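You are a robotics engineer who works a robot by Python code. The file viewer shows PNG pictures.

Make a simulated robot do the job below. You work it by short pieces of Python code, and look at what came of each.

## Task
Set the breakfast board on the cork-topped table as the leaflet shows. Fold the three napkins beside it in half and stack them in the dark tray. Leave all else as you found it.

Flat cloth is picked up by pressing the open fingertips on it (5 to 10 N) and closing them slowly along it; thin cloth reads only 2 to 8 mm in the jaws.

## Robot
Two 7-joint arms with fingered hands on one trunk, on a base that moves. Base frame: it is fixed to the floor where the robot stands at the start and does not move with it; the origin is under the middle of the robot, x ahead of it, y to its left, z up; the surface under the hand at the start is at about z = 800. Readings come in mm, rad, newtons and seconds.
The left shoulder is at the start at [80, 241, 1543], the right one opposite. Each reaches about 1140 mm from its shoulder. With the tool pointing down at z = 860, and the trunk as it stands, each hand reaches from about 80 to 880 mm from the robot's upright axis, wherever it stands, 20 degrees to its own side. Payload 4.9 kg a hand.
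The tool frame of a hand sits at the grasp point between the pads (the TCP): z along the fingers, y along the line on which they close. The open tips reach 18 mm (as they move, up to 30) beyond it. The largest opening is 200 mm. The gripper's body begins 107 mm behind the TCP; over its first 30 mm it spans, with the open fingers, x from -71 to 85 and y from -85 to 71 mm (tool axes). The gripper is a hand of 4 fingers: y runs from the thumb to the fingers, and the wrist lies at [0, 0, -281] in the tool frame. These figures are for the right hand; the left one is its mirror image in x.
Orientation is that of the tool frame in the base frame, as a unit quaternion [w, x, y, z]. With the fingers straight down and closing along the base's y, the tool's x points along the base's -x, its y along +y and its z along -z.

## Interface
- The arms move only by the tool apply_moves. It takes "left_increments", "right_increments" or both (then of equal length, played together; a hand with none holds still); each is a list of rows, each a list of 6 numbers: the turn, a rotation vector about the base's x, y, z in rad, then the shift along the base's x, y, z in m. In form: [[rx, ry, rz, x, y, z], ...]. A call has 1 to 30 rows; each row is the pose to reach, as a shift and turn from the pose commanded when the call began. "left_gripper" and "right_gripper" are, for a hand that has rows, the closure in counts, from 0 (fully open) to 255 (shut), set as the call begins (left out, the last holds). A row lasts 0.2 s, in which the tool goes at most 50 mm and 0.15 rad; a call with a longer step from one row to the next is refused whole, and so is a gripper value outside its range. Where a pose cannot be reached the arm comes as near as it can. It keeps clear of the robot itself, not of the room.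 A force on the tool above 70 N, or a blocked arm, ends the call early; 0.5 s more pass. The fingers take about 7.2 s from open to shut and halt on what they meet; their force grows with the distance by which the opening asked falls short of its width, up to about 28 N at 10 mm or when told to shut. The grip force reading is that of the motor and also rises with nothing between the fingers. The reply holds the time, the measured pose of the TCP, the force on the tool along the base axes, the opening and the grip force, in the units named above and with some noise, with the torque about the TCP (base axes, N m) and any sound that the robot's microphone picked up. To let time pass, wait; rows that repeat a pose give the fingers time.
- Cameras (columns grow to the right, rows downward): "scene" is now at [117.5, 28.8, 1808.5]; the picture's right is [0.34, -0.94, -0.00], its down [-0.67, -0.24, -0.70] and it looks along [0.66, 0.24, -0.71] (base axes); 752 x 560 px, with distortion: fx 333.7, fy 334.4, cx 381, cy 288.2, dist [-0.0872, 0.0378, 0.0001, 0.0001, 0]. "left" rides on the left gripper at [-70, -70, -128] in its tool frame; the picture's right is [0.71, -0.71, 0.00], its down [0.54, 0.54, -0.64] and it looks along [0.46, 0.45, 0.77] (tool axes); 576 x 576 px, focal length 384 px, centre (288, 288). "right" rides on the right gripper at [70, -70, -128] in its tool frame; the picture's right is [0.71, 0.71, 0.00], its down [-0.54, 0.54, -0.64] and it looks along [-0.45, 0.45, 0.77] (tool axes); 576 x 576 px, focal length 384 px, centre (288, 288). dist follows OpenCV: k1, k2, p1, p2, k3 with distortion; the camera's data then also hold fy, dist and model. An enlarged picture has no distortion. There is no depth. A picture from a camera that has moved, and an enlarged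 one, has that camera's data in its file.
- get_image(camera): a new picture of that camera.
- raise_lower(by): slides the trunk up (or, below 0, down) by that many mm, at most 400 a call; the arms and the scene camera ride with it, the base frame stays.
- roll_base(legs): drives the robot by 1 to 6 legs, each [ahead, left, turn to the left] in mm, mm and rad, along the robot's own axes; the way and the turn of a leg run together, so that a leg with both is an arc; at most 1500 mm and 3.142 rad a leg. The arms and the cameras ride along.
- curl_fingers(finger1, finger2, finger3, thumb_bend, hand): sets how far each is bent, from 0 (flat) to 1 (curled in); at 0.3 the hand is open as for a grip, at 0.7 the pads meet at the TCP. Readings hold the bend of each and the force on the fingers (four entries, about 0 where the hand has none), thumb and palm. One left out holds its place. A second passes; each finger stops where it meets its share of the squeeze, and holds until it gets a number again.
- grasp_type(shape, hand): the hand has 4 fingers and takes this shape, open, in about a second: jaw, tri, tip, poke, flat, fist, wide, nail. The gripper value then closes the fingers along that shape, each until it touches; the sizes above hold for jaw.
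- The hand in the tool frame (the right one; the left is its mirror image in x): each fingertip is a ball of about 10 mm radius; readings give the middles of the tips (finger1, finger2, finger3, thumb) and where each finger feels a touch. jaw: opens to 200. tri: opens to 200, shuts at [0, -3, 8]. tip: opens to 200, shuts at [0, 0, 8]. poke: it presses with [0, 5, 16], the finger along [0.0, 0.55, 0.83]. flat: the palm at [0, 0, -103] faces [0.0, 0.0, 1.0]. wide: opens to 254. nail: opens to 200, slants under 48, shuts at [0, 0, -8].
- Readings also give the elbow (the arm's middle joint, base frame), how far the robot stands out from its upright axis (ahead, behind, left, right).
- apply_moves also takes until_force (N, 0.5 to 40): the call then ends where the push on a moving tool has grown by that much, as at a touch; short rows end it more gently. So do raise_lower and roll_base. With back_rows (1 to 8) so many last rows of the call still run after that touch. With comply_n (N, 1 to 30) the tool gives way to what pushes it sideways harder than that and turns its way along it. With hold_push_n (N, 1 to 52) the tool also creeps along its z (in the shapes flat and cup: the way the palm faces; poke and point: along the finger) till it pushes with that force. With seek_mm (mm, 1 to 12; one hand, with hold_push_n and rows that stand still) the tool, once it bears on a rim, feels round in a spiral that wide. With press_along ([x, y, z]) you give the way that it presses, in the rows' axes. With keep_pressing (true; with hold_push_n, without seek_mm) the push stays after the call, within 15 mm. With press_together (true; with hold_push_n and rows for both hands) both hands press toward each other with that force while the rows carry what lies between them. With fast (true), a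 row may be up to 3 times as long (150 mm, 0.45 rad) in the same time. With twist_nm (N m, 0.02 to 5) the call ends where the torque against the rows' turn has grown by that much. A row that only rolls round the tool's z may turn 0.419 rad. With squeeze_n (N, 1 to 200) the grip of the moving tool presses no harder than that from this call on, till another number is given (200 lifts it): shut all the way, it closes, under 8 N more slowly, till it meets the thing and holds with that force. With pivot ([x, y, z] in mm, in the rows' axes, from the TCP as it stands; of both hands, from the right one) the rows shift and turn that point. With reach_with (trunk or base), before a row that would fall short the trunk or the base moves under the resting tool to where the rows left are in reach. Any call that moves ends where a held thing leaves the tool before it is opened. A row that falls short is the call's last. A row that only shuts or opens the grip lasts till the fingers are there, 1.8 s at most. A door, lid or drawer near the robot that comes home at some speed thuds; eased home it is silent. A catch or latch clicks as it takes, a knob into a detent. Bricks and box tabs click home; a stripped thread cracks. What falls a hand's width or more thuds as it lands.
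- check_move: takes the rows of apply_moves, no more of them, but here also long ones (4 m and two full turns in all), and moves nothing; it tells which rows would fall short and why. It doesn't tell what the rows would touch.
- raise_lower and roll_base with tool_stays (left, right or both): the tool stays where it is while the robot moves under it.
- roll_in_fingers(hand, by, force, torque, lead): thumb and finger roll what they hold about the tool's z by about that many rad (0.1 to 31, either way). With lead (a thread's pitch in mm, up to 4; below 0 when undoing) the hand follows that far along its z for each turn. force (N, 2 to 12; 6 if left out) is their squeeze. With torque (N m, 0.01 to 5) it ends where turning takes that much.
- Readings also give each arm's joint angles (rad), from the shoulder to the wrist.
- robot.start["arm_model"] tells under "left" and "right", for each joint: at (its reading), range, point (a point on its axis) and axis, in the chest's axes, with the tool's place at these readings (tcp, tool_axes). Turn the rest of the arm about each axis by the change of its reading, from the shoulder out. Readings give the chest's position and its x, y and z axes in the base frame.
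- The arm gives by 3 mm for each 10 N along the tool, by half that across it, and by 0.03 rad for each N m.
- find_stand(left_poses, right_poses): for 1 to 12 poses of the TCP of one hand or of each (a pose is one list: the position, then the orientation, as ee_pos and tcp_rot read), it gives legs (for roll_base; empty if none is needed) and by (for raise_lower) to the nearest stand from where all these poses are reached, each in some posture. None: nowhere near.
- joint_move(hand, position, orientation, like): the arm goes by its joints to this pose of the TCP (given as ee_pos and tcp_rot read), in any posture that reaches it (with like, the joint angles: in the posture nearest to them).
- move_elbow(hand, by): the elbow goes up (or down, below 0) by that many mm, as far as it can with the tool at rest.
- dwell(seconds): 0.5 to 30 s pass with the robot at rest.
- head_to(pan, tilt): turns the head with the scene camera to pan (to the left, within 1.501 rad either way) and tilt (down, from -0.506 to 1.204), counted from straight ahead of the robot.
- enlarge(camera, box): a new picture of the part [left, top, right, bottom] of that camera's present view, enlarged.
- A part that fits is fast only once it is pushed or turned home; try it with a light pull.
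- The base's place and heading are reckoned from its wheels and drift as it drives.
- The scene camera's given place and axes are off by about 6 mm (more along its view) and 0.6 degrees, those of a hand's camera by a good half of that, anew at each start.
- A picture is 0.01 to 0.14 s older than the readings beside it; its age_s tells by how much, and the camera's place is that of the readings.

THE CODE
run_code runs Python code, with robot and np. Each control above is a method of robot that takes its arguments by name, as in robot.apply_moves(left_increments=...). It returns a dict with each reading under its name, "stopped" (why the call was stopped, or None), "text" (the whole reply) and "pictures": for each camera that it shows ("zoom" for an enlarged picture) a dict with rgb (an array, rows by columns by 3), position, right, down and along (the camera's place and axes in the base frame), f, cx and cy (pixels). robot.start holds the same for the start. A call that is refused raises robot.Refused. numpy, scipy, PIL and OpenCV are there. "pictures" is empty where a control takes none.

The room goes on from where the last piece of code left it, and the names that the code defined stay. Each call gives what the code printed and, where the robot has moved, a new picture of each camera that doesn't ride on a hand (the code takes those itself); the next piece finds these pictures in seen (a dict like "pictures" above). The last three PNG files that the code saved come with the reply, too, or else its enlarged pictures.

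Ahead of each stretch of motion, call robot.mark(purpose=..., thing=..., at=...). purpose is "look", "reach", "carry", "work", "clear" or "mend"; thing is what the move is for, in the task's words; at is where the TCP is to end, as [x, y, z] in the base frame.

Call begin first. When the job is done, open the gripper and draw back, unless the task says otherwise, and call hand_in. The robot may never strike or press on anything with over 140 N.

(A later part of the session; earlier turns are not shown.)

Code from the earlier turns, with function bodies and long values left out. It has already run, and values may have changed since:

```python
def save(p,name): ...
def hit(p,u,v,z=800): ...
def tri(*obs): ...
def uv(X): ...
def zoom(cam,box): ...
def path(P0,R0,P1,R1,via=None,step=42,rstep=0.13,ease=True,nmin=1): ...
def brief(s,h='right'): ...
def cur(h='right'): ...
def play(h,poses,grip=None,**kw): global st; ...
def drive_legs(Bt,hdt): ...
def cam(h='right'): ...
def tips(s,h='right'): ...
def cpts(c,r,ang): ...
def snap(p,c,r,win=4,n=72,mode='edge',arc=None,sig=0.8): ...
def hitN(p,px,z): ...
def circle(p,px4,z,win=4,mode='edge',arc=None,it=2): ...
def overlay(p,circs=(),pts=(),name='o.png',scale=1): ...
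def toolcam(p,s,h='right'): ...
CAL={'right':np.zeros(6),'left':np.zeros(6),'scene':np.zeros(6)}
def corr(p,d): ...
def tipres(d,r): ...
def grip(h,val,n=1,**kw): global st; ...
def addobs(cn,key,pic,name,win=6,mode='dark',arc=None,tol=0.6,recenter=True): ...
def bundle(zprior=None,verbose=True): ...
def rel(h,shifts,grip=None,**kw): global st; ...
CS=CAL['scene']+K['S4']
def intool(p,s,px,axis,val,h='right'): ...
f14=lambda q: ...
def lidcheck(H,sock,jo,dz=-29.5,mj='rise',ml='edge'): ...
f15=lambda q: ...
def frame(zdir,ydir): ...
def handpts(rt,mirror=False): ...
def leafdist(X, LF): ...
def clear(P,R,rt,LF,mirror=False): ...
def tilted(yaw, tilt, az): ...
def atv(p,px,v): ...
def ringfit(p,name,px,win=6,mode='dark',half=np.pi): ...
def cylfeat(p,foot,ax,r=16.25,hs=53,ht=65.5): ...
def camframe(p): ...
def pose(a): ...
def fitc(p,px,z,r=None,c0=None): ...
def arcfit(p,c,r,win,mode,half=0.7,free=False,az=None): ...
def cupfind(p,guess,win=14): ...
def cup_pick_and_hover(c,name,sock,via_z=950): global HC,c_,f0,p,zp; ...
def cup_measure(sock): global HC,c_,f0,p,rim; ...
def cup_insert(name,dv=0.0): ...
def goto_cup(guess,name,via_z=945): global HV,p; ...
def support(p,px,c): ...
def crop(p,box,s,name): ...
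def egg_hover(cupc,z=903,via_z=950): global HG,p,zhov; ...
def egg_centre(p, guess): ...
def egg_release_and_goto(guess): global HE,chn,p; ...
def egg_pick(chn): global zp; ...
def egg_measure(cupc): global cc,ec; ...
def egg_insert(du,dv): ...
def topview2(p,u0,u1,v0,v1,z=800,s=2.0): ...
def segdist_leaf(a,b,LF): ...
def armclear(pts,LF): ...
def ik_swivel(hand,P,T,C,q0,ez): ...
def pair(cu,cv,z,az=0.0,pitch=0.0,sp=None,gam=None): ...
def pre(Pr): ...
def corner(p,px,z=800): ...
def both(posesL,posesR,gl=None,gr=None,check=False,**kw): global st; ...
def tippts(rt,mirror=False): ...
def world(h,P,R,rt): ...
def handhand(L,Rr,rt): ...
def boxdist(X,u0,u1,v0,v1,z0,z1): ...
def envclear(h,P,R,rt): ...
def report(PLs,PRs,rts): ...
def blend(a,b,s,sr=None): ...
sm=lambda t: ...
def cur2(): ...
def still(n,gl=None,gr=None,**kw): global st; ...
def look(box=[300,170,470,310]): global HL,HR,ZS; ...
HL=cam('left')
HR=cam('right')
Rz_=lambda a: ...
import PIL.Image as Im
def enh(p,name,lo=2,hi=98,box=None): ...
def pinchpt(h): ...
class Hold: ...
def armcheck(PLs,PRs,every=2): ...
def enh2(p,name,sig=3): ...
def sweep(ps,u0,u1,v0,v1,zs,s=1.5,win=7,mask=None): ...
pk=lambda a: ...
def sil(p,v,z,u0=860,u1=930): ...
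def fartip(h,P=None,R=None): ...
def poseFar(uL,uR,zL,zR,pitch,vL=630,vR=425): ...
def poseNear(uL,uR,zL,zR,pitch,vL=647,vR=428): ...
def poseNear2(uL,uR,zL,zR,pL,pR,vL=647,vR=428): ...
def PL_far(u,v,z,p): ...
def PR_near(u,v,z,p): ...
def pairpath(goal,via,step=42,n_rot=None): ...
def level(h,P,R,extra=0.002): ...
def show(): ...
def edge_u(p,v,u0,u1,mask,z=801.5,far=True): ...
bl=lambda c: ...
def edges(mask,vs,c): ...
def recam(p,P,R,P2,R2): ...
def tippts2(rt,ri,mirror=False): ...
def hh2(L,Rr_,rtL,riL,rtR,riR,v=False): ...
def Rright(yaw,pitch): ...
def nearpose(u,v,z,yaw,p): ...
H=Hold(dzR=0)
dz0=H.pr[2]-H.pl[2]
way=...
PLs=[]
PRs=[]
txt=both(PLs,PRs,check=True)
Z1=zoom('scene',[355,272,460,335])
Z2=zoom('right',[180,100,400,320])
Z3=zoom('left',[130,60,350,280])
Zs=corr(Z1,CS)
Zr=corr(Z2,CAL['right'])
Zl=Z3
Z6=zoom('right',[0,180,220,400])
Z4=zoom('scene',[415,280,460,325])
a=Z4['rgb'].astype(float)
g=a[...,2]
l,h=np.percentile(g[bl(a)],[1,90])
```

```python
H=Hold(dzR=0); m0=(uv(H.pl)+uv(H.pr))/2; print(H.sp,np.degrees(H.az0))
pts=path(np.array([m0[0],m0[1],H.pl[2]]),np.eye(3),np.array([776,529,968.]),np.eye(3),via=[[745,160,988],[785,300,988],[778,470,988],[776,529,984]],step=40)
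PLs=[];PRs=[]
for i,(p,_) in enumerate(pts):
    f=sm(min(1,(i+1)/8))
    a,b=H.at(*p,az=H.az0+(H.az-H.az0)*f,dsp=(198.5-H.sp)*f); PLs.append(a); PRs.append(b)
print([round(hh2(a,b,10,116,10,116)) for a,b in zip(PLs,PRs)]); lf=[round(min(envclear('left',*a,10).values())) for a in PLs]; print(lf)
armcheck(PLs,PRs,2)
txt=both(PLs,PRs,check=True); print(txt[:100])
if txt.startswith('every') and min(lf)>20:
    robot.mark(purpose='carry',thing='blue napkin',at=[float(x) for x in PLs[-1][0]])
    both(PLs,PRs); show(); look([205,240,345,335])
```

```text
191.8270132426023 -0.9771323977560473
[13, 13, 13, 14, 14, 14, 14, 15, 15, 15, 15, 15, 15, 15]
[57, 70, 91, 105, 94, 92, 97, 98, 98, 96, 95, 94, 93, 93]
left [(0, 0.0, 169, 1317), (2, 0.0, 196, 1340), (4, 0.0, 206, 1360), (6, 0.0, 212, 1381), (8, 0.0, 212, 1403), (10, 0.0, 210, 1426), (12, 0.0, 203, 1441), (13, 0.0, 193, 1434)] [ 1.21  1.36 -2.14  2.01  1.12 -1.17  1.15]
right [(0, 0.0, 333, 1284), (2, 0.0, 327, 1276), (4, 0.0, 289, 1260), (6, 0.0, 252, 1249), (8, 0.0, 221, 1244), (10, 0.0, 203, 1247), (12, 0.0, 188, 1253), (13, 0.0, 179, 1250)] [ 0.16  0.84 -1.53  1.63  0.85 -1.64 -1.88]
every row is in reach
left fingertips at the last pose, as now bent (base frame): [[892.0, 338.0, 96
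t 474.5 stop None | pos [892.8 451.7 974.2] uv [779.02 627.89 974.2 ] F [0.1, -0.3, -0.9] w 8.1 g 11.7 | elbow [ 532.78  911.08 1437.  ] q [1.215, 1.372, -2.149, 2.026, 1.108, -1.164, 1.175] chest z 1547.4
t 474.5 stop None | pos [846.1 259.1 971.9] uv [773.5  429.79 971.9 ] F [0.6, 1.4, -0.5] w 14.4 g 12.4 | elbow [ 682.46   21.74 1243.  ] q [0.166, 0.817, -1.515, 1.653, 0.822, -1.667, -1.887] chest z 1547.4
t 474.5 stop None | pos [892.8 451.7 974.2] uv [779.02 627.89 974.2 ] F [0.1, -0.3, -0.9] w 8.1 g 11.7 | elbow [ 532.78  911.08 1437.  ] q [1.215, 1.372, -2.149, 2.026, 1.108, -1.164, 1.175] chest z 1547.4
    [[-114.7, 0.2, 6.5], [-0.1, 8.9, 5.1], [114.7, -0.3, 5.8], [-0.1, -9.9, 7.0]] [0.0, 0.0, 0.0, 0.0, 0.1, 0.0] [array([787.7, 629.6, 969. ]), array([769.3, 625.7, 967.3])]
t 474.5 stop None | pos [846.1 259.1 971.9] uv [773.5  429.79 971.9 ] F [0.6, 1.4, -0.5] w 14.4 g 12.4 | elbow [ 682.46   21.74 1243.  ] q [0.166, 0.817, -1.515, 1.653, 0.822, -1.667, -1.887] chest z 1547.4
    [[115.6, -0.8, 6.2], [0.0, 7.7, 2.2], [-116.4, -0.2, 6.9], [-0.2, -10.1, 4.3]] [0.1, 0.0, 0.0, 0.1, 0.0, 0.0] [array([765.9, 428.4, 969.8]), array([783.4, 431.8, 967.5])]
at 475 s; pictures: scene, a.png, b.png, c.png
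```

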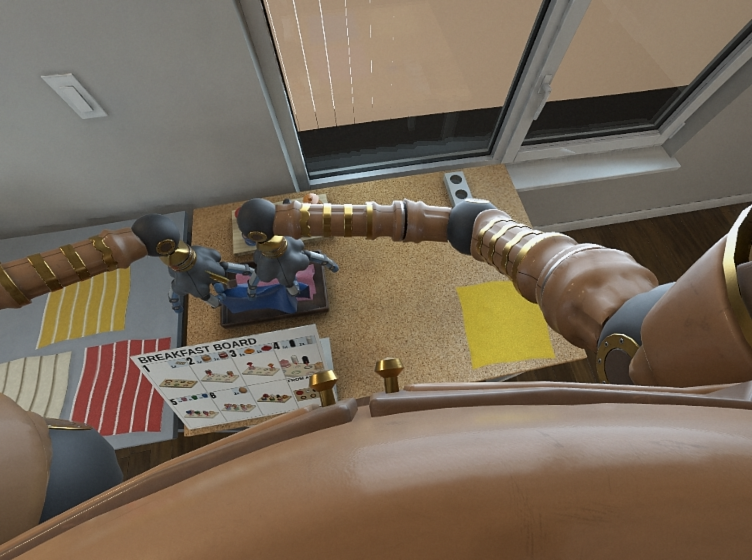

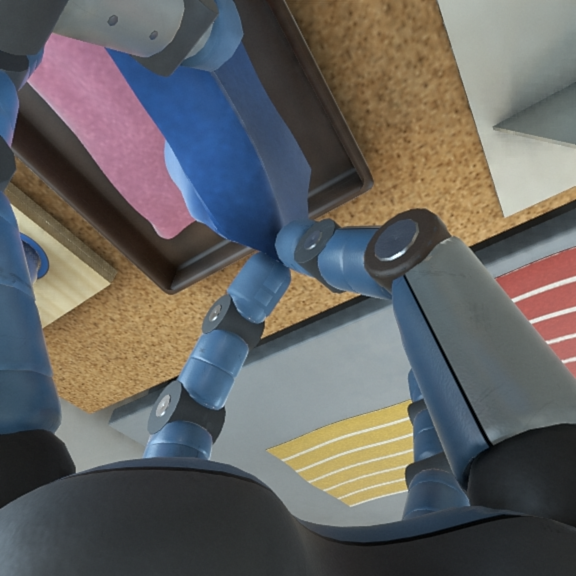

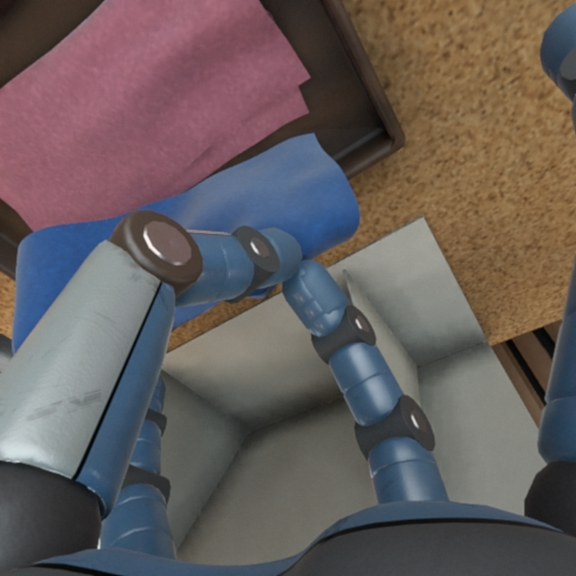

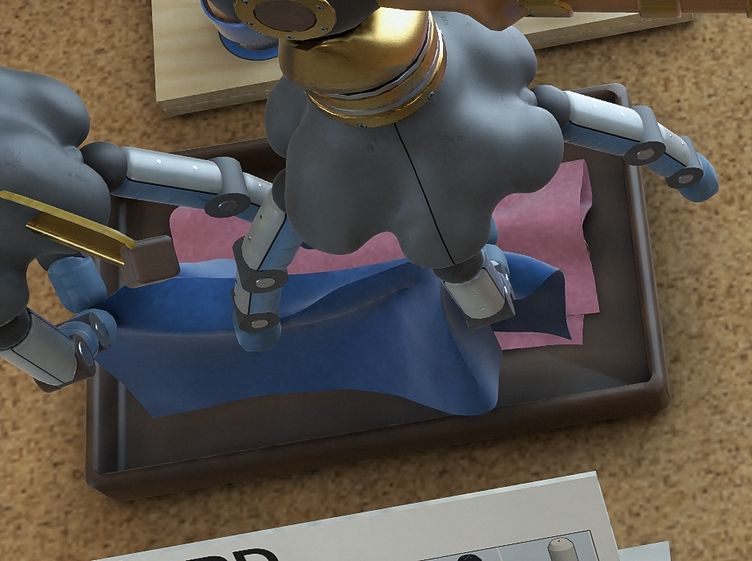

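```python
import inspect
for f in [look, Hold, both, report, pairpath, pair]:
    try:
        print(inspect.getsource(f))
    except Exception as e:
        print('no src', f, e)
look([205,215,345,335])
```

```text
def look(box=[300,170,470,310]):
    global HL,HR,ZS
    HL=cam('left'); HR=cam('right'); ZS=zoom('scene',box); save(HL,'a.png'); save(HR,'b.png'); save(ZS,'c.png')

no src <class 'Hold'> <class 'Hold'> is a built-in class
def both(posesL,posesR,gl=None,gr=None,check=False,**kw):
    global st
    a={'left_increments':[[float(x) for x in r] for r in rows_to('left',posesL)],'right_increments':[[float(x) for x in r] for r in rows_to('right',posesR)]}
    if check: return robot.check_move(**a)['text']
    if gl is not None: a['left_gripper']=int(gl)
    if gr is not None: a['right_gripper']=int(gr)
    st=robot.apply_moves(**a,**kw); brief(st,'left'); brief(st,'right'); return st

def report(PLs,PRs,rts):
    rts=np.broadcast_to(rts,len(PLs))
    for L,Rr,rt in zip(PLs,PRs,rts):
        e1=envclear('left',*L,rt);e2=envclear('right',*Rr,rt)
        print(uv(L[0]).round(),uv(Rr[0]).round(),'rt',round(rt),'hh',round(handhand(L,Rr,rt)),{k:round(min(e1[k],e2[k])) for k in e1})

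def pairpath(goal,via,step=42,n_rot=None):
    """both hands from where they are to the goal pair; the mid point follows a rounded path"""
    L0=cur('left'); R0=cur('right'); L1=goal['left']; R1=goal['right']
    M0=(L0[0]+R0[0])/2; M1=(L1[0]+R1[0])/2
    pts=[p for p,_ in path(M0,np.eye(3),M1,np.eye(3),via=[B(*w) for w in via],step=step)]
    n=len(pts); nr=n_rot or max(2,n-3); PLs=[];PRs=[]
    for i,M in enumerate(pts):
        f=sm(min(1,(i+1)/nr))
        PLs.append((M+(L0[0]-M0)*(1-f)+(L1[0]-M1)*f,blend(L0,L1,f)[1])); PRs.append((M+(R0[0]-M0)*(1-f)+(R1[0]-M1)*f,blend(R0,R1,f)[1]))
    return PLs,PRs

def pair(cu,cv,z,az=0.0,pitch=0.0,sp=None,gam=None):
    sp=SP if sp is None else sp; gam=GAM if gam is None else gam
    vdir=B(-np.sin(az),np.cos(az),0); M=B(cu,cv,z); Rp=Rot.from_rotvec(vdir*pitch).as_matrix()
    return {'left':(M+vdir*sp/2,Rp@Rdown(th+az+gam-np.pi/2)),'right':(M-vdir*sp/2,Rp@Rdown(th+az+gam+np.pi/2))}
at 475 s; pictures: a.png, b.png, c.png
```

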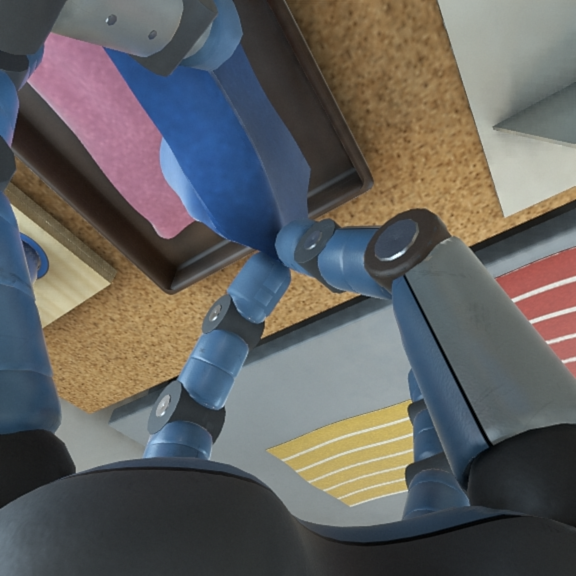

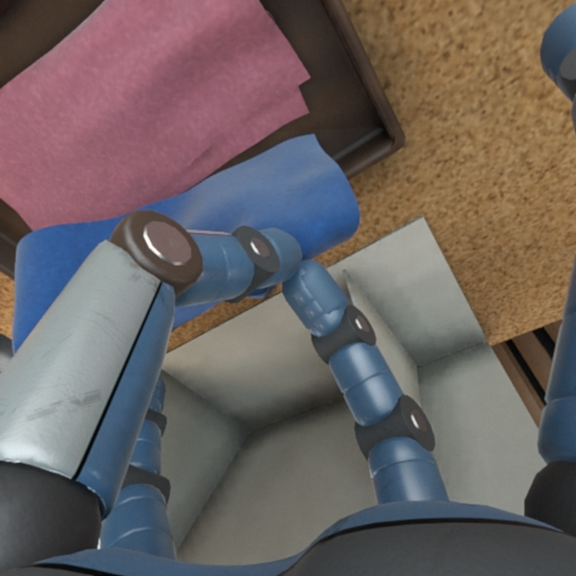

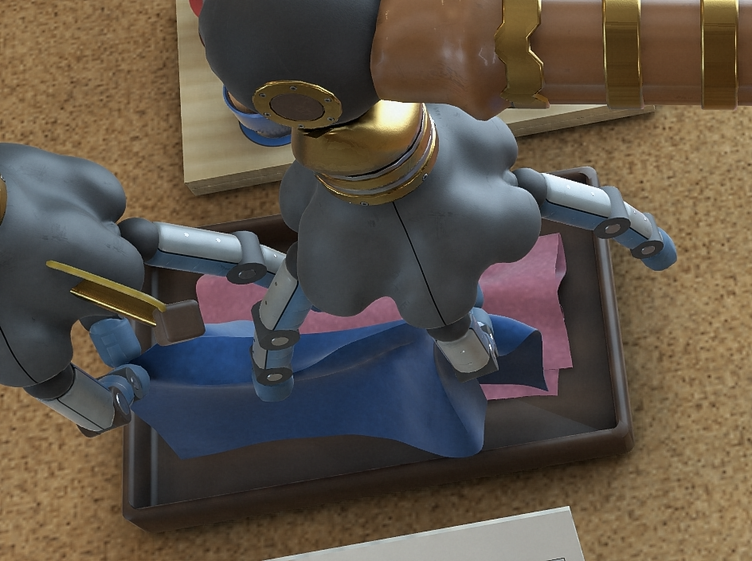

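```python
Z1=zoom('scene',[265,265,325,325]); save(Z1,'a.png')
Z2=zoom('right',[150,100,400,350]); save(Z2,'b.png')
Z3=zoom('left',[90,0,350,260]); save(Z3,'c.png')
print(uv(HL['position']),uv(HR['position']),uv(ZS['position']))
```

```text
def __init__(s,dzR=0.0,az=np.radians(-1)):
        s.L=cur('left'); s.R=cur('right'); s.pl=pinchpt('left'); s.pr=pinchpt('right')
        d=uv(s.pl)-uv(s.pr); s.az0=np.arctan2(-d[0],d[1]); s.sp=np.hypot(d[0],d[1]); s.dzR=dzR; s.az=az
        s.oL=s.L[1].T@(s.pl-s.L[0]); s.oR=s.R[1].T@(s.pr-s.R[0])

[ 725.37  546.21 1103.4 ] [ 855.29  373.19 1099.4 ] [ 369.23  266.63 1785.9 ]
at 475 s; pictures: a.png, b.png, c.png
```

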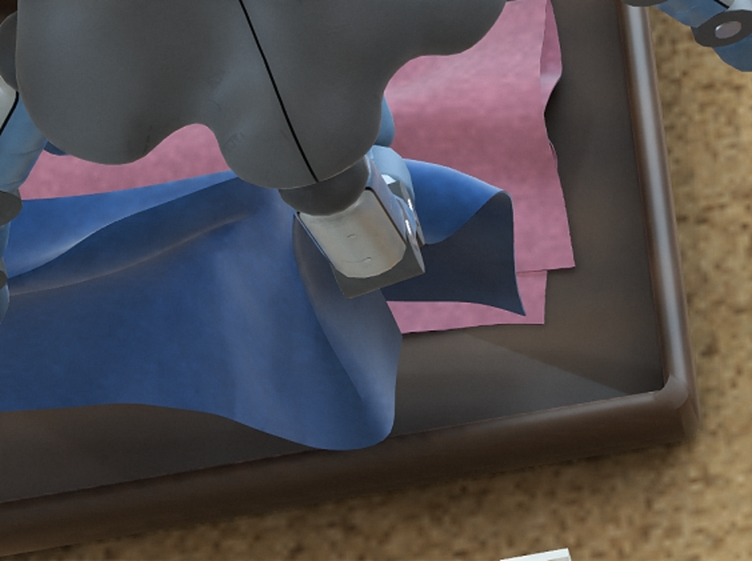

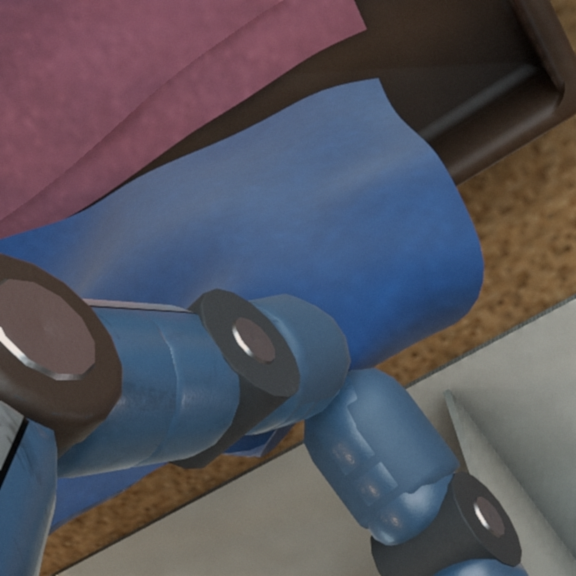

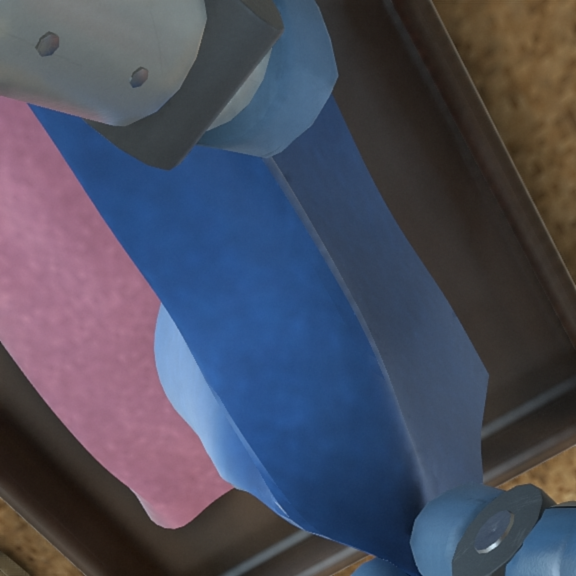

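```python
Zc=corr(Z1,CS)
for px in [(0,410),(130,403),(230,413),(300,443),(350,450),(385,438),(395,415),(397,375),(402,338),(525,315),(470,303),(390,301)]:
    print(px,[uv(hit(Zc,*px,z)).round() for z in (835,848)] )
```

```text
(0, 410) [array([778., 581., 835.]), array([772., 577., 848.])]
(130, 403) [array([772., 539., 835.]), array([766., 536., 848.])]
(230, 413) [array([762., 508., 835.]), array([756., 504., 848.])]
(300, 443) [array([747., 486., 835.]), array([742., 483., 848.])]
(350, 450) [array([741., 471., 835.]), array([736., 468., 848.])]
(385, 438) [array([743., 459., 835.]), array([738., 456., 848.])]
(395, 415) [array([751., 455., 835.]), array([745., 453., 848.])]
(397, 375) [array([764., 453., 835.]), array([759., 451., 848.])]
(402, 338) [array([777., 450., 835.]), array([771., 448., 848.])]
(525, 315) [array([777., 410., 835.]), array([771., 408., 848.])]
(470, 303) [array([785., 427., 835.]), array([779., 425., 848.])]
(390, 301) [array([791., 453., 835.]), array([785., 450., 848.])]
at 475 s; pictures: none, as the robot has not moved
```

```python
H=Hold(dzR=0); print(H.sp,np.degrees(H.az0),uv(H.pl),uv(H.pr))
def seq(keys):
    L=[];R=[]
    for k in keys:
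        a,b=H.at(k[0],k[1],k[2],dzR=k[3],pitch=k[4] if len(k)>4 else 0.0,dsp=(k[5] if len(k)>5 else 197.8)-H.sp); L.append(a);R.append(b)
    return L,R
KA=[(781,522,967,-2,0,198.4),(787,512,965,-8,0,198.3),(791,506,962,-15,0,198),(792,504,958,-21,0,197.7),(792,504,955,-25,0,197.5)]
KB=[(792,512,955,-25,0,197.5),(792,522,955,-25,0,197.5),(792,532,955,-25,0,197.5),(792,542,955,-25,0,197.5)]
PL,PR=seq(KA+KB)
report(PL,PR,10); print(both(PL,PR,check=True)); armcheck(PL,PR)
```

```text
197.59577348715058 -1.1251834789671202 [778.52 627.65 968.15] [774.64 430.09 968.64]
[783. 621. 973.] [778. 423. 968.] rt 10 hh 15 {'leaf': 94, 'tray': 118, 'board': 204, 'holder': 454}
[789. 611. 971.] [784. 413. 960.] rt 10 hh 15 {'leaf': 101, 'tray': 111, 'board': 195, 'holder': 440}
[793. 605. 968.] [788. 407. 950.] rt 10 hh 15 {'leaf': 105, 'tray': 103, 'board': 186, 'holder': 431}
[794. 603. 964.] [789. 405. 940.] rt 10 hh 15 {'leaf': 104, 'tray': 93, 'board': 180, 'holder': 426}
[794. 603. 961.] [789. 405. 933.] rt 10 hh 16 {'leaf': 103, 'tray': 87, 'board': 177, 'holder': 424}
[794. 611. 961.] [789. 413. 933.] rt 10 hh 16 {'leaf': 103, 'tray': 87, 'board': 177, 'holder': 432}
[794. 621. 961.] [789. 423. 933.] rt 10 hh 16 {'leaf': 103, 'tray': 87, 'board': 177, 'holder': 441}
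[794. 631. 961.] [789. 433. 933.] rt 10 hh 16 {'leaf': 103, 'tray': 87, 'board': 177, 'holder': 450}
[794. 641. 961.] [789. 443. 933.] rt 10 hh 16 {'leaf': 103, 'tray': 87, 'board': 177, 'holder': 459}
every row is in reach
left fingertips at the last pose, as now bent (base frame): [[910.0, 347.0, 956.0], [919.0, 462.0, 956.0], [910.0, 577.0, 954.0], [900.0, 462.0, 954.0]]
right fingertips at the last pose, as now bent (base frame): [[860.0, 154.0, 927.0], [857.0, 269.0, 931.0], [867.0, 385.0, 927.0], [874.0, 268.0, 929.0]]
left [(0, 0.0, 195, 1431), (2, 0.0, 197, 1423), (4, 0.0, 192, 1418), (6, 0.0, 192, 1423), (8, 0.0, 192, 1429)] [ 1.2   1.36 -2.15  1.94  1.13 -1.14  1.12]
right [(0, 0.0, 178, 1243), (2, 0.0, 174, 1239), (4, 0.0, 163, 1234), (6, 0.0, 161, 1237), (8, 0.0, 160, 1242)] [ 0.11  0.81 -1.51  1.51  0.82 -1.57 -1.95]
at 475 s; pictures: scene
```

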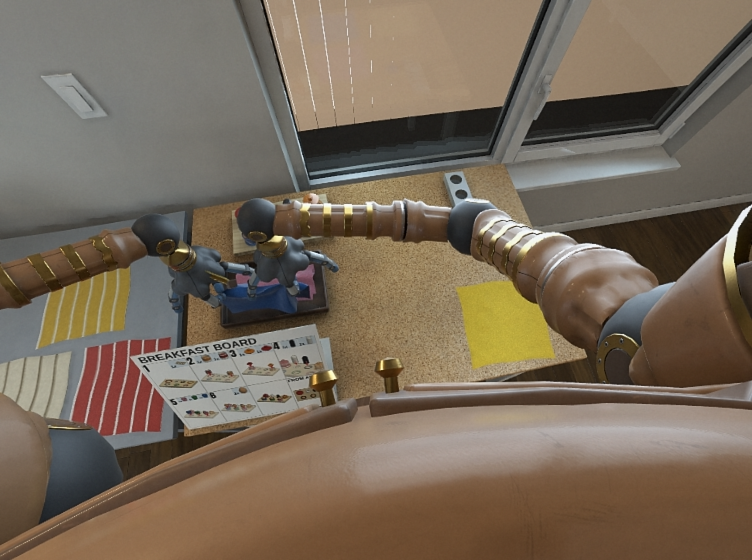

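```python
robot.mark(purpose='carry',thing='blue napkin',at=[float(x) for x in PR[len(KA)-1][0]])
both(PL[:len(KA)],PR[:len(KA)])
look([215,240,335,330])
```

```text
t 476.8 stop None | pos [902.3 424.2 961.2] uv [794.05 602.97 961.2 ] F [-0.3, -0.5, -0.1] w 8.1 g 11.8 | elbow [ 554.56  895.27 1420.  ] q [1.155, 1.33, -2.135, 1.983, 1.096, -1.178, 1.201] chest z 1547.4
t 476.8 stop None | pos [855.8 231.9 933.2] uv [788.66 405.21 933.2 ] F [1.0, 0.6, 0.3] w 14.4 g 11.9 | elbow [ 671.69    5.13 1233.  ] q [0.225, 0.789, -1.559, 1.602, 0.792, -1.602, -1.955] chest z 1547.4
at 478 s; pictures: scene, a.png, b.png, c.png
```

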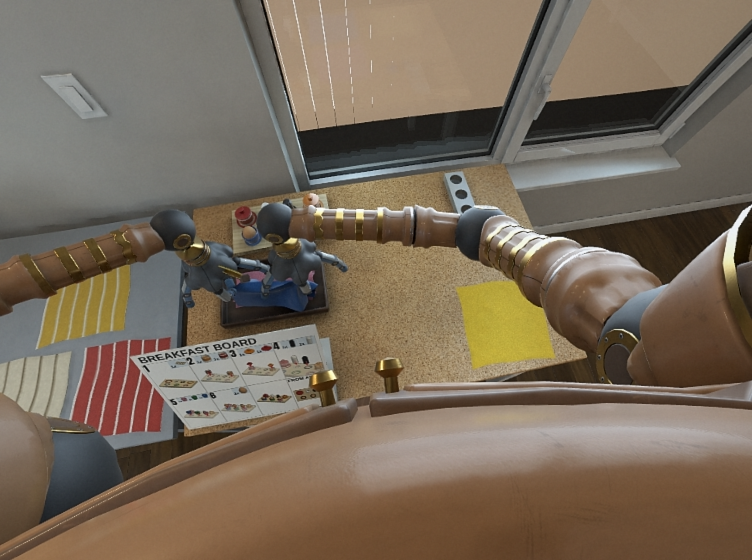

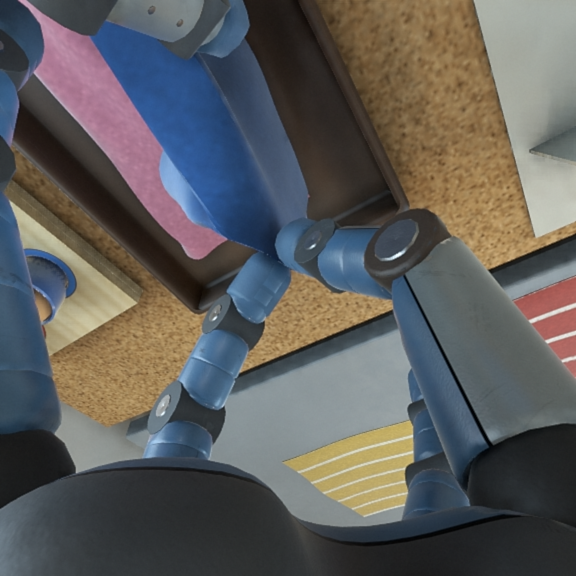

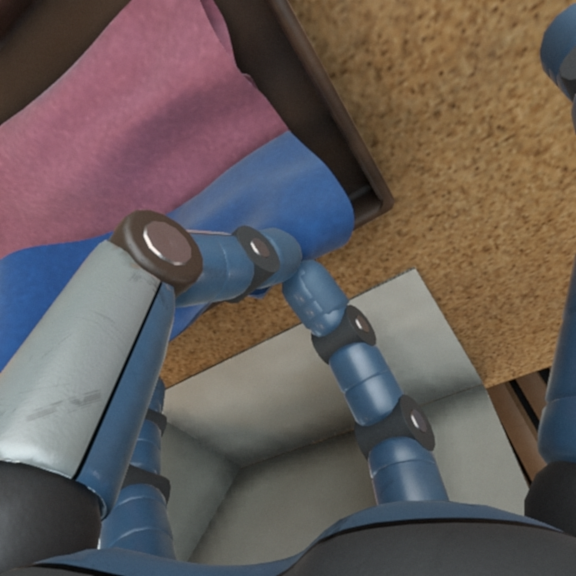

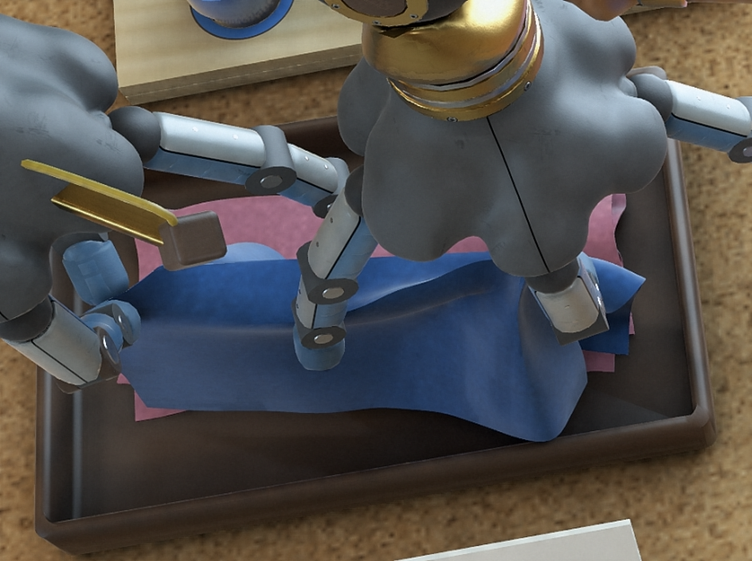

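```python
Z1=zoom('scene',[275,270,330,320]); save(Z1,'c.png')
Zc=corr(ZS,CS)
for px in [(143,406),(300,411),(410,408),(500,434),(545,440),(570,415),(587,378),(580,342),(629,354),(645,277)]:
    print(px,[uv(hit(Zc,*px,z)).round() for z in (808,825)] )
```

```text
(143, 406) [array([813., 647., 808.]), array([805., 640., 825.])]
(300, 411) [array([794., 568., 808.]), array([787., 563., 825.])]
(410, 408) [array([785., 513., 808.]), array([777., 508., 825.])]
(500, 434) [array([761., 469., 808.]), array([755., 465., 825.])]
(545, 440) [array([754., 447., 808.]), array([747., 444., 825.])]
(570, 415) [array([765., 433., 808.]), array([758., 430., 825.])]
(587, 378) [array([783., 422., 808.]), array([776., 419., 825.])]
(580, 342) [array([804., 423., 808.]), array([796., 421., 825.])]
(629, 354) [array([792., 399., 808.]), array([785., 397., 825.])]
(645, 277) [array([834., 386., 808.]), array([826., 384., 825.])]
at 479 s; pictures: c.png
```

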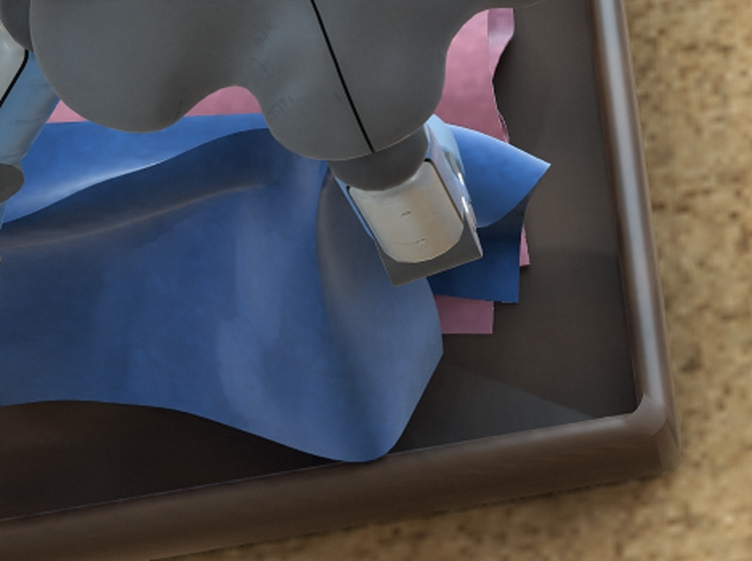

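```python
KB=[(792,511,954.5,-25,0,197.5),(792,520,954,-25,0,197.5),(792.5,528,953,-25,0,197.5),(793,534,952,-24,0,197.5)]
PL,PR=seq(KB)
both(PL,PR)
look([215,240,335,330])
```

```text
t 479.8 stop None | pos [910.2 454.  957.3] uv [795.56 633.77 957.3 ] F [-0.5, -1.7, 0.1] w 8.1 g 11.8 | elbow [ 541.3   904.71 1428.  ] q [1.192, 1.351, -2.149, 1.957, 1.117, -1.145, 1.136] chest z 1547.3
t 479.8 stop None | pos [864.  260.9 931.4] uv [790.63 435.28 931.4 ] F [0.6, -1.5, 0.9] w 14.4 g 11.2 | elbow [ 678.77   34.25 1239.  ] q [0.133, 0.805, -1.517, 1.531, 0.806, -1.585, -1.951] chest z 1547.3
at 481 s; pictures: scene, a.png, b.png, c.png
```

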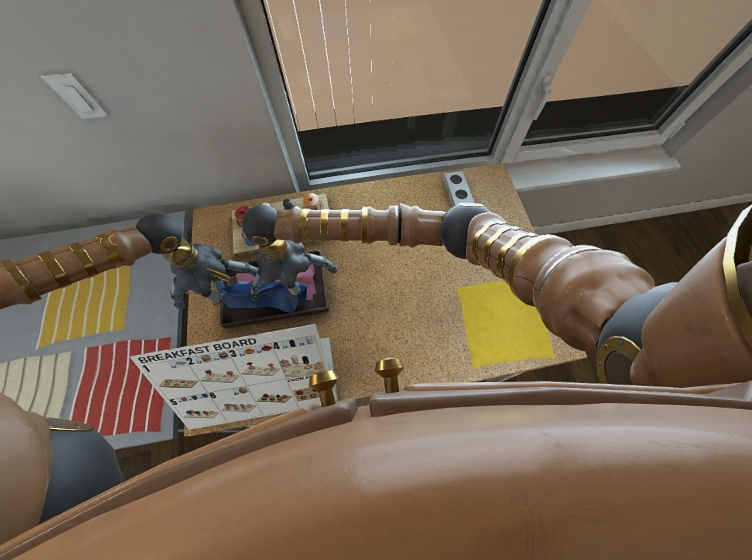

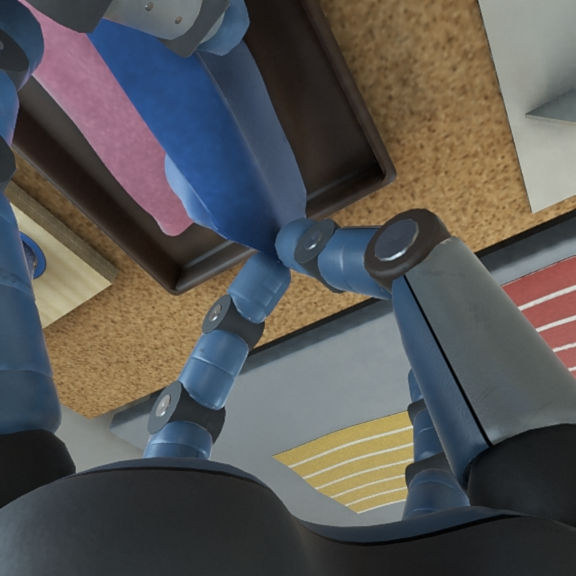

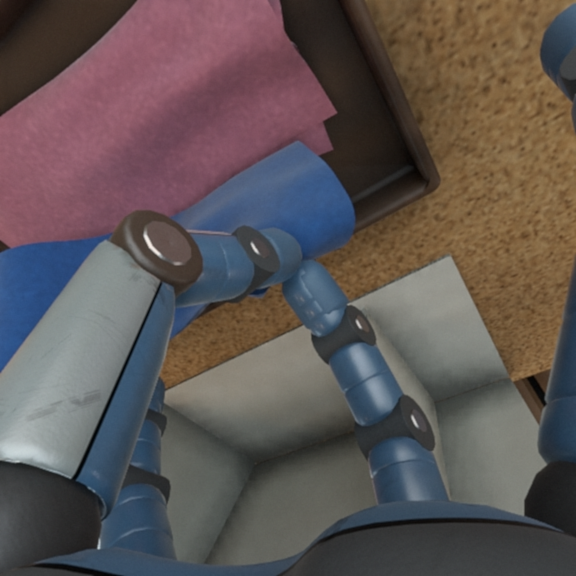

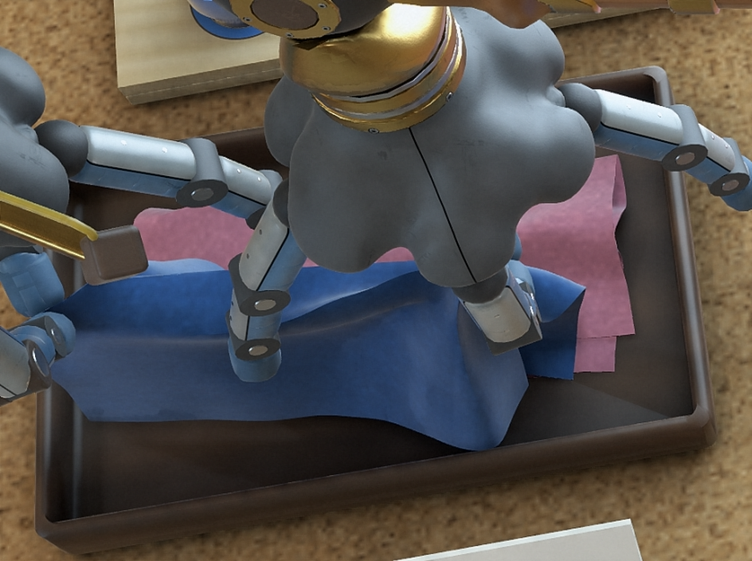

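```python
KC=[(796,534,944,-20,0.01,197.6),(801,534,934,-15,0.02,197.8),(808,533,924,-11,0.03,198),(816,532,914,-8,0.045,198),(825,531,904,-5,0.06,198)]
PL,PR=seq(KC); report(PL,PR,10)
robot.mark(purpose='work',thing='blue napkin',at=[float(x) for x in PR[-1][0]])
both(PL,PR)
look([215,240,335,330])
```

```text
[798. 633. 950.] [793. 435. 927.] rt 10 hh 15 {'leaf': 108, 'tray': 83, 'board': 170, 'holder': 449}
[803. 633. 940.] [798. 435. 922.] rt 10 hh 15 {'leaf': 114, 'tray': 80, 'board': 162, 'holder': 446}
[810. 632. 930.] [805. 434. 916.] rt 10 hh 15 {'leaf': 123, 'tray': 79, 'board': 152, 'holder': 441}
[819. 631. 920.] [813. 433. 909.] rt 10 hh 15 {'leaf': 133, 'tray': 78, 'board': 141, 'holder': 436}
[828. 630. 910.] [822. 432. 902.] rt 10 hh 15 {'leaf': 145, 'tray': 74, 'board': 128, 'holder': 432}
t 482.5 stop None | pos [940.8 443.9 910.6] uv [827.6  630.27 910.6 ] F [0.3, -0.3, -1.2] w 8.1 g 12.5 | elbow [ 576.18  875.34 1399.  ] q [1.089, 1.283, -2.143, 1.756, 1.187, -1.131, 1.049] chest z 1546.5
t 482.5 stop None | pos [893.1 250.6 902.6] uv [821.24 431.27 902.6 ] F [0.1, 0.3, 1.8] w 14.4 g 11.8 | elbow [ 683.12   47.44 1243.  ] q [0.089, 0.813, -1.47, 1.363, 0.871, -1.518, -2.058] chest z 1546.5
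at 483 s; pictures: scene, a.png, b.png, c.png
```

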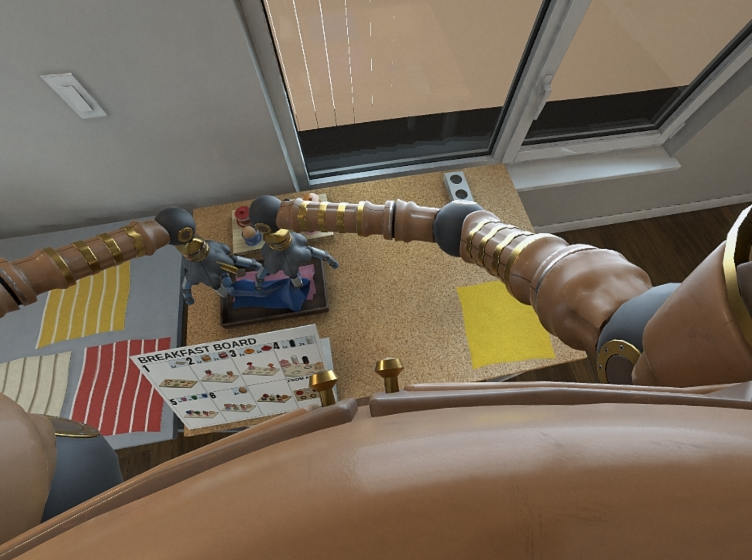

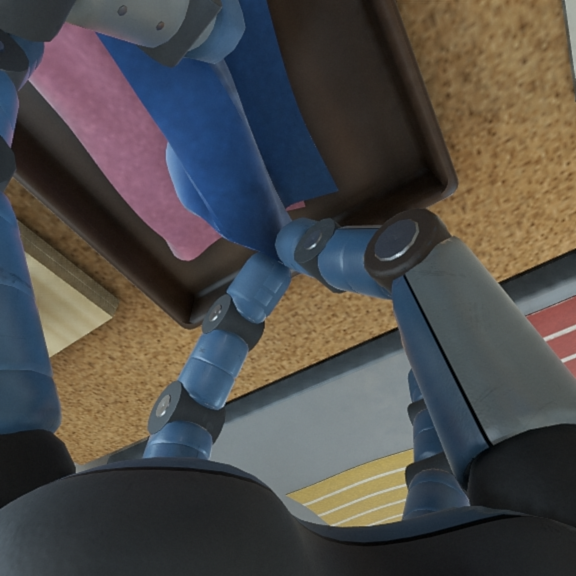

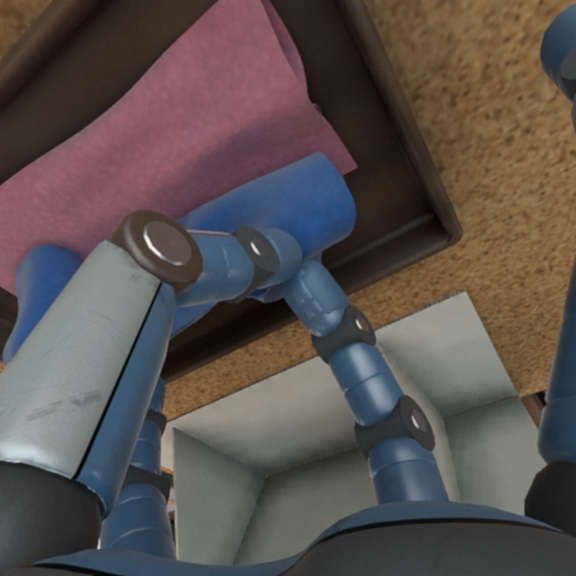

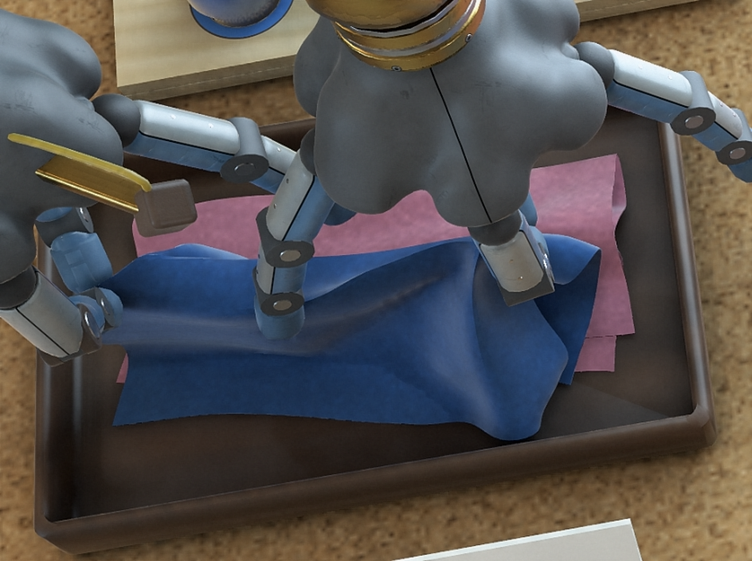

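```python
Z1=zoom('scene',[270,268,325,318]); save(Z1,'c.png')
Zc=corr(ZS,CS)
for px in [(113,424),(250,414),(420,424),(470,424),(500,439),(535,435),(545,405),(567,358),(570,384),(600,250)]:
    print(px,[uv(hit(Zc,*px,z)).round() for z in (808,825,850)] )
```

```text
(113, 424) [array([805., 662., 808.]), array([798., 655., 825.]), array([786., 645., 850.])]
(250, 414) [array([797., 593., 808.]), array([789., 587., 825.]), array([778., 579., 850.])]
(420, 424) [array([774., 508., 808.]), array([767., 504., 825.]), array([757., 498., 850.])]
(470, 424) [array([769., 483., 808.]), array([762., 480., 825.]), array([752., 474., 850.])]
(500, 439) [array([758., 469., 808.]), array([752., 466., 825.]), array([741., 461., 850.])]
(535, 435) [array([757., 452., 808.]), array([750., 448., 825.]), array([740., 444., 850.])]
(545, 405) [array([772., 445., 808.]), array([765., 442., 825.]), array([755., 437., 850.])]
(567, 358) [array([796., 431., 808.]), array([788., 428., 825.]), array([777., 424., 850.])]
(570, 384) [array([781., 431., 808.]), array([774., 428., 825.]), array([763., 424., 850.])]
(600, 250) [array([854., 407., 808.]), array([845., 405., 825.]), array([833., 402., 850.])]
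at 483 s; pictures: c.png
```

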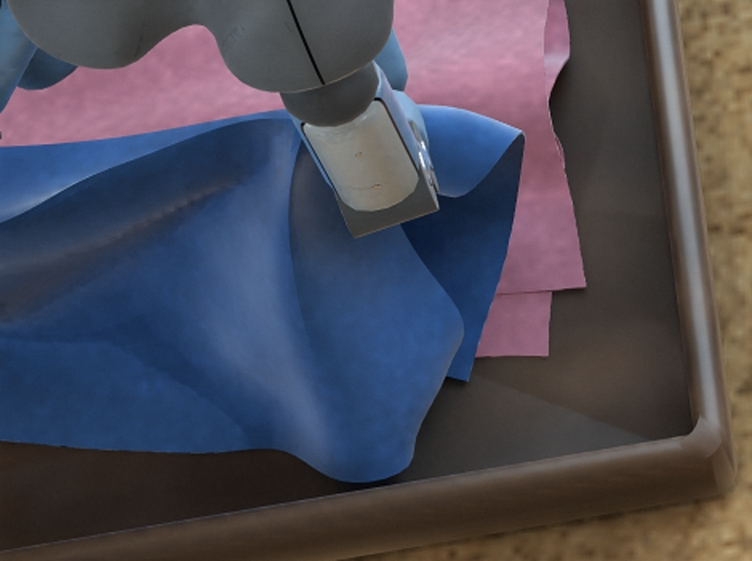

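```python
KD=[(820,531,914,-8,0.05,198.8),(813,531,926,-13,0.04,199.3),(806,531,938,-18,0.03,199.6),(801,531,948,-22,0.02,199.7),(799,531,953,-24,0.01,199.7)]
PL,PR=seq(KD)
robot.mark(purpose='mend',thing='blue napkin',at=[float(x) for x in PR[-1][0]])
both(PL,PR)
print(np.linalg.norm(pinchpt('left')-pinchpt('right')))
look([215,240,335,330])
```

```text
t 484.0 stop None | pos [915.2 450.5 958.1] uv [801.18 631.39 958.1 ] F [-0.1, -0.6, -1.5] w 8.1 g 12.4 | elbow [ 548.21  901.07 1428.  ] q [1.173, 1.349, -2.136, 1.934, 1.145, -1.154, 1.122] chest z 1547.4
t 484.0 stop None | pos [868.9 255.6 932. ] uv [796.53 431.12 932.  ] F [0.3, 1.0, -1.0] w 14.4 g 11.8 | elbow [ 678.21   32.08 1239.  ] q [0.138, 0.803, -1.503, 1.518, 0.819, -1.585, -1.965] chest z 1547.4
201.09446536687756
at 484 s; pictures: scene, a.png, b.png, c.png
```

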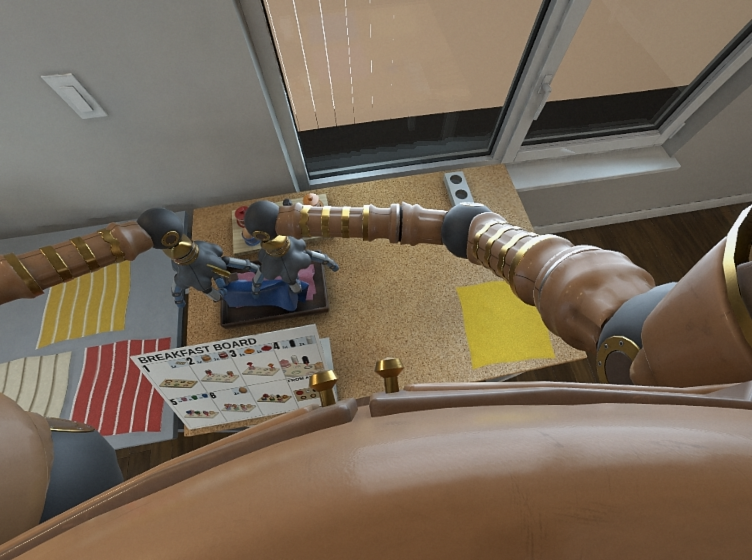

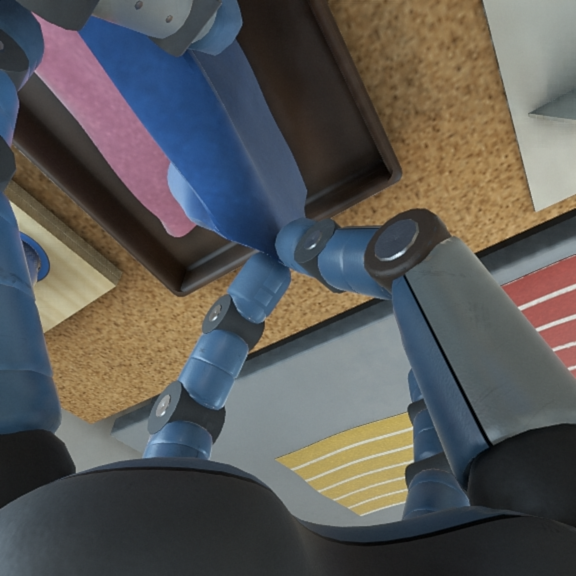

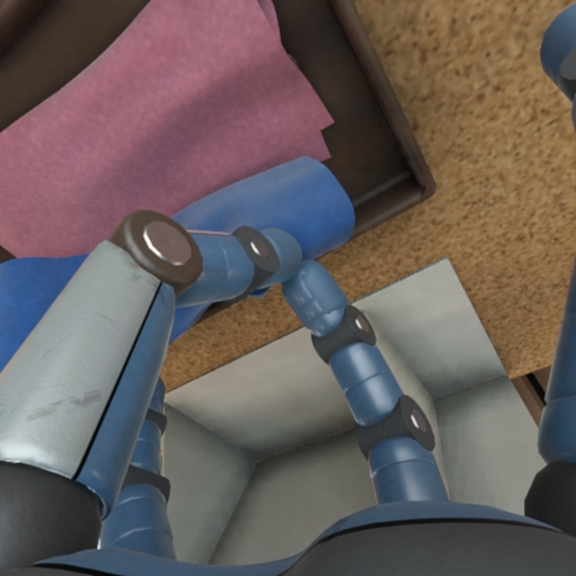

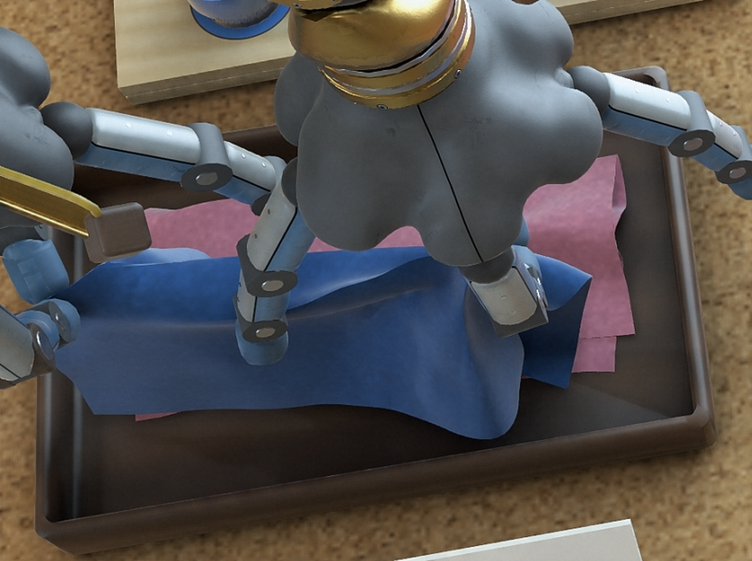

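```python
KE=[(799,530.5,955,-24,0.01,201.2),(799,530,957,-24,0.01,202.6)]
PL,PR=seq(KE)
both(PL,PR)
print(np.linalg.norm(pinchpt('left')-pinchpt('right')))
r=robot.dwell(seconds=0.5); print(r['text'][:1200])
look([215,240,335,330])
```

```text
t 485.2 stop None | pos [915.9 450.2 963.2] uv [801.93 631.24 963.2 ] F [-0.8, 0.0, -1.5] w 8.1 g 11.9 | elbow [ 548.    902.05 1430.  ] q [1.176, 1.354, -2.131, 1.948, 1.136, -1.161, 1.141] chest z 1547.4
t 485.2 stop None | pos [868.5 252.4 936.3] uv [796.8 427.9 936.3] F [1.1, 0.7, -0.5] w 14.4 g 12.6 | elbow [ 678.48   26.01 1238.  ] q [0.155, 0.801, -1.51, 1.541, 0.81, -1.588, -1.962] chest z 1547.4
204.50878612310703
t: 486.0
left_ee_pos: [916.0, 450.1, 963.1]
left_tcp_rot: [-0.005, 0.704, 0.71, -0.004]
left_wrist_force: [-0.8, 0.1, -1.5]
left_mean force: [-0.83, 0.04, -1.47]
left_moment: [-0.01, -0.15, -0.05]
left_gripper_width: 8.1
left_grasp_force: 12.0
left_shape: tip
left_bend: [0.26, 0.71, 0.26, 0.69]
left_finger forces: [0.0, 0.1, 0.0, 0.1, 0.0, 0.1]
left_fingertips: [[-114.7, 0.2, 6.5], [-0.1, 8.9, 5.1], [114.7, -0.3, 5.8], [-0.1, -9.9, 7.0]]
left_joint angles: [1.176, 1.354, -2.131, 1.948, 1.136, -1.161, 1.141]
left_elbow: [724.0, 768.0, 1430.0]
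right_ee_pos: [868.5, 252.6, 936.1]
right_tcp_rot: [-0.002, -0.695, 0.719, 0.007]
right_wrist_force: [1.3, 0.8, -0.4]
right_mean force: [1.27, 0.8, -0.36]
right_moment: [-0.06, 0.34, -0.24]
right_gripper_width: 14.4
right_grasp_force: 12.3
right_shape: tip
right_bend: [0.26, 0.73, 0.26, 0.67]
right_finger forces: [0.0, 0.1, 0.0, 0.0, 0.0, 0.1]
right_fingertips: [[115.6, -0.8, 6.2], [0.7, 6.7, 2.4], [-116.4, -0.2, 6.9], [-0.2, -10.1, 4.3]]
right_joint angles: [0.155, 0.801, -1.508, 1.541, 0.81, -1.59, -1.962]
right_elbow: [669.0, -115.0, 1238.0]
trunk travel left (down, up): [-565.0, 275.0]
robot x, y, heading: [322.5, 213.9, -0.204]
stands out:
at 486 s; pictures: scene, a.png, b.png, c.png
```

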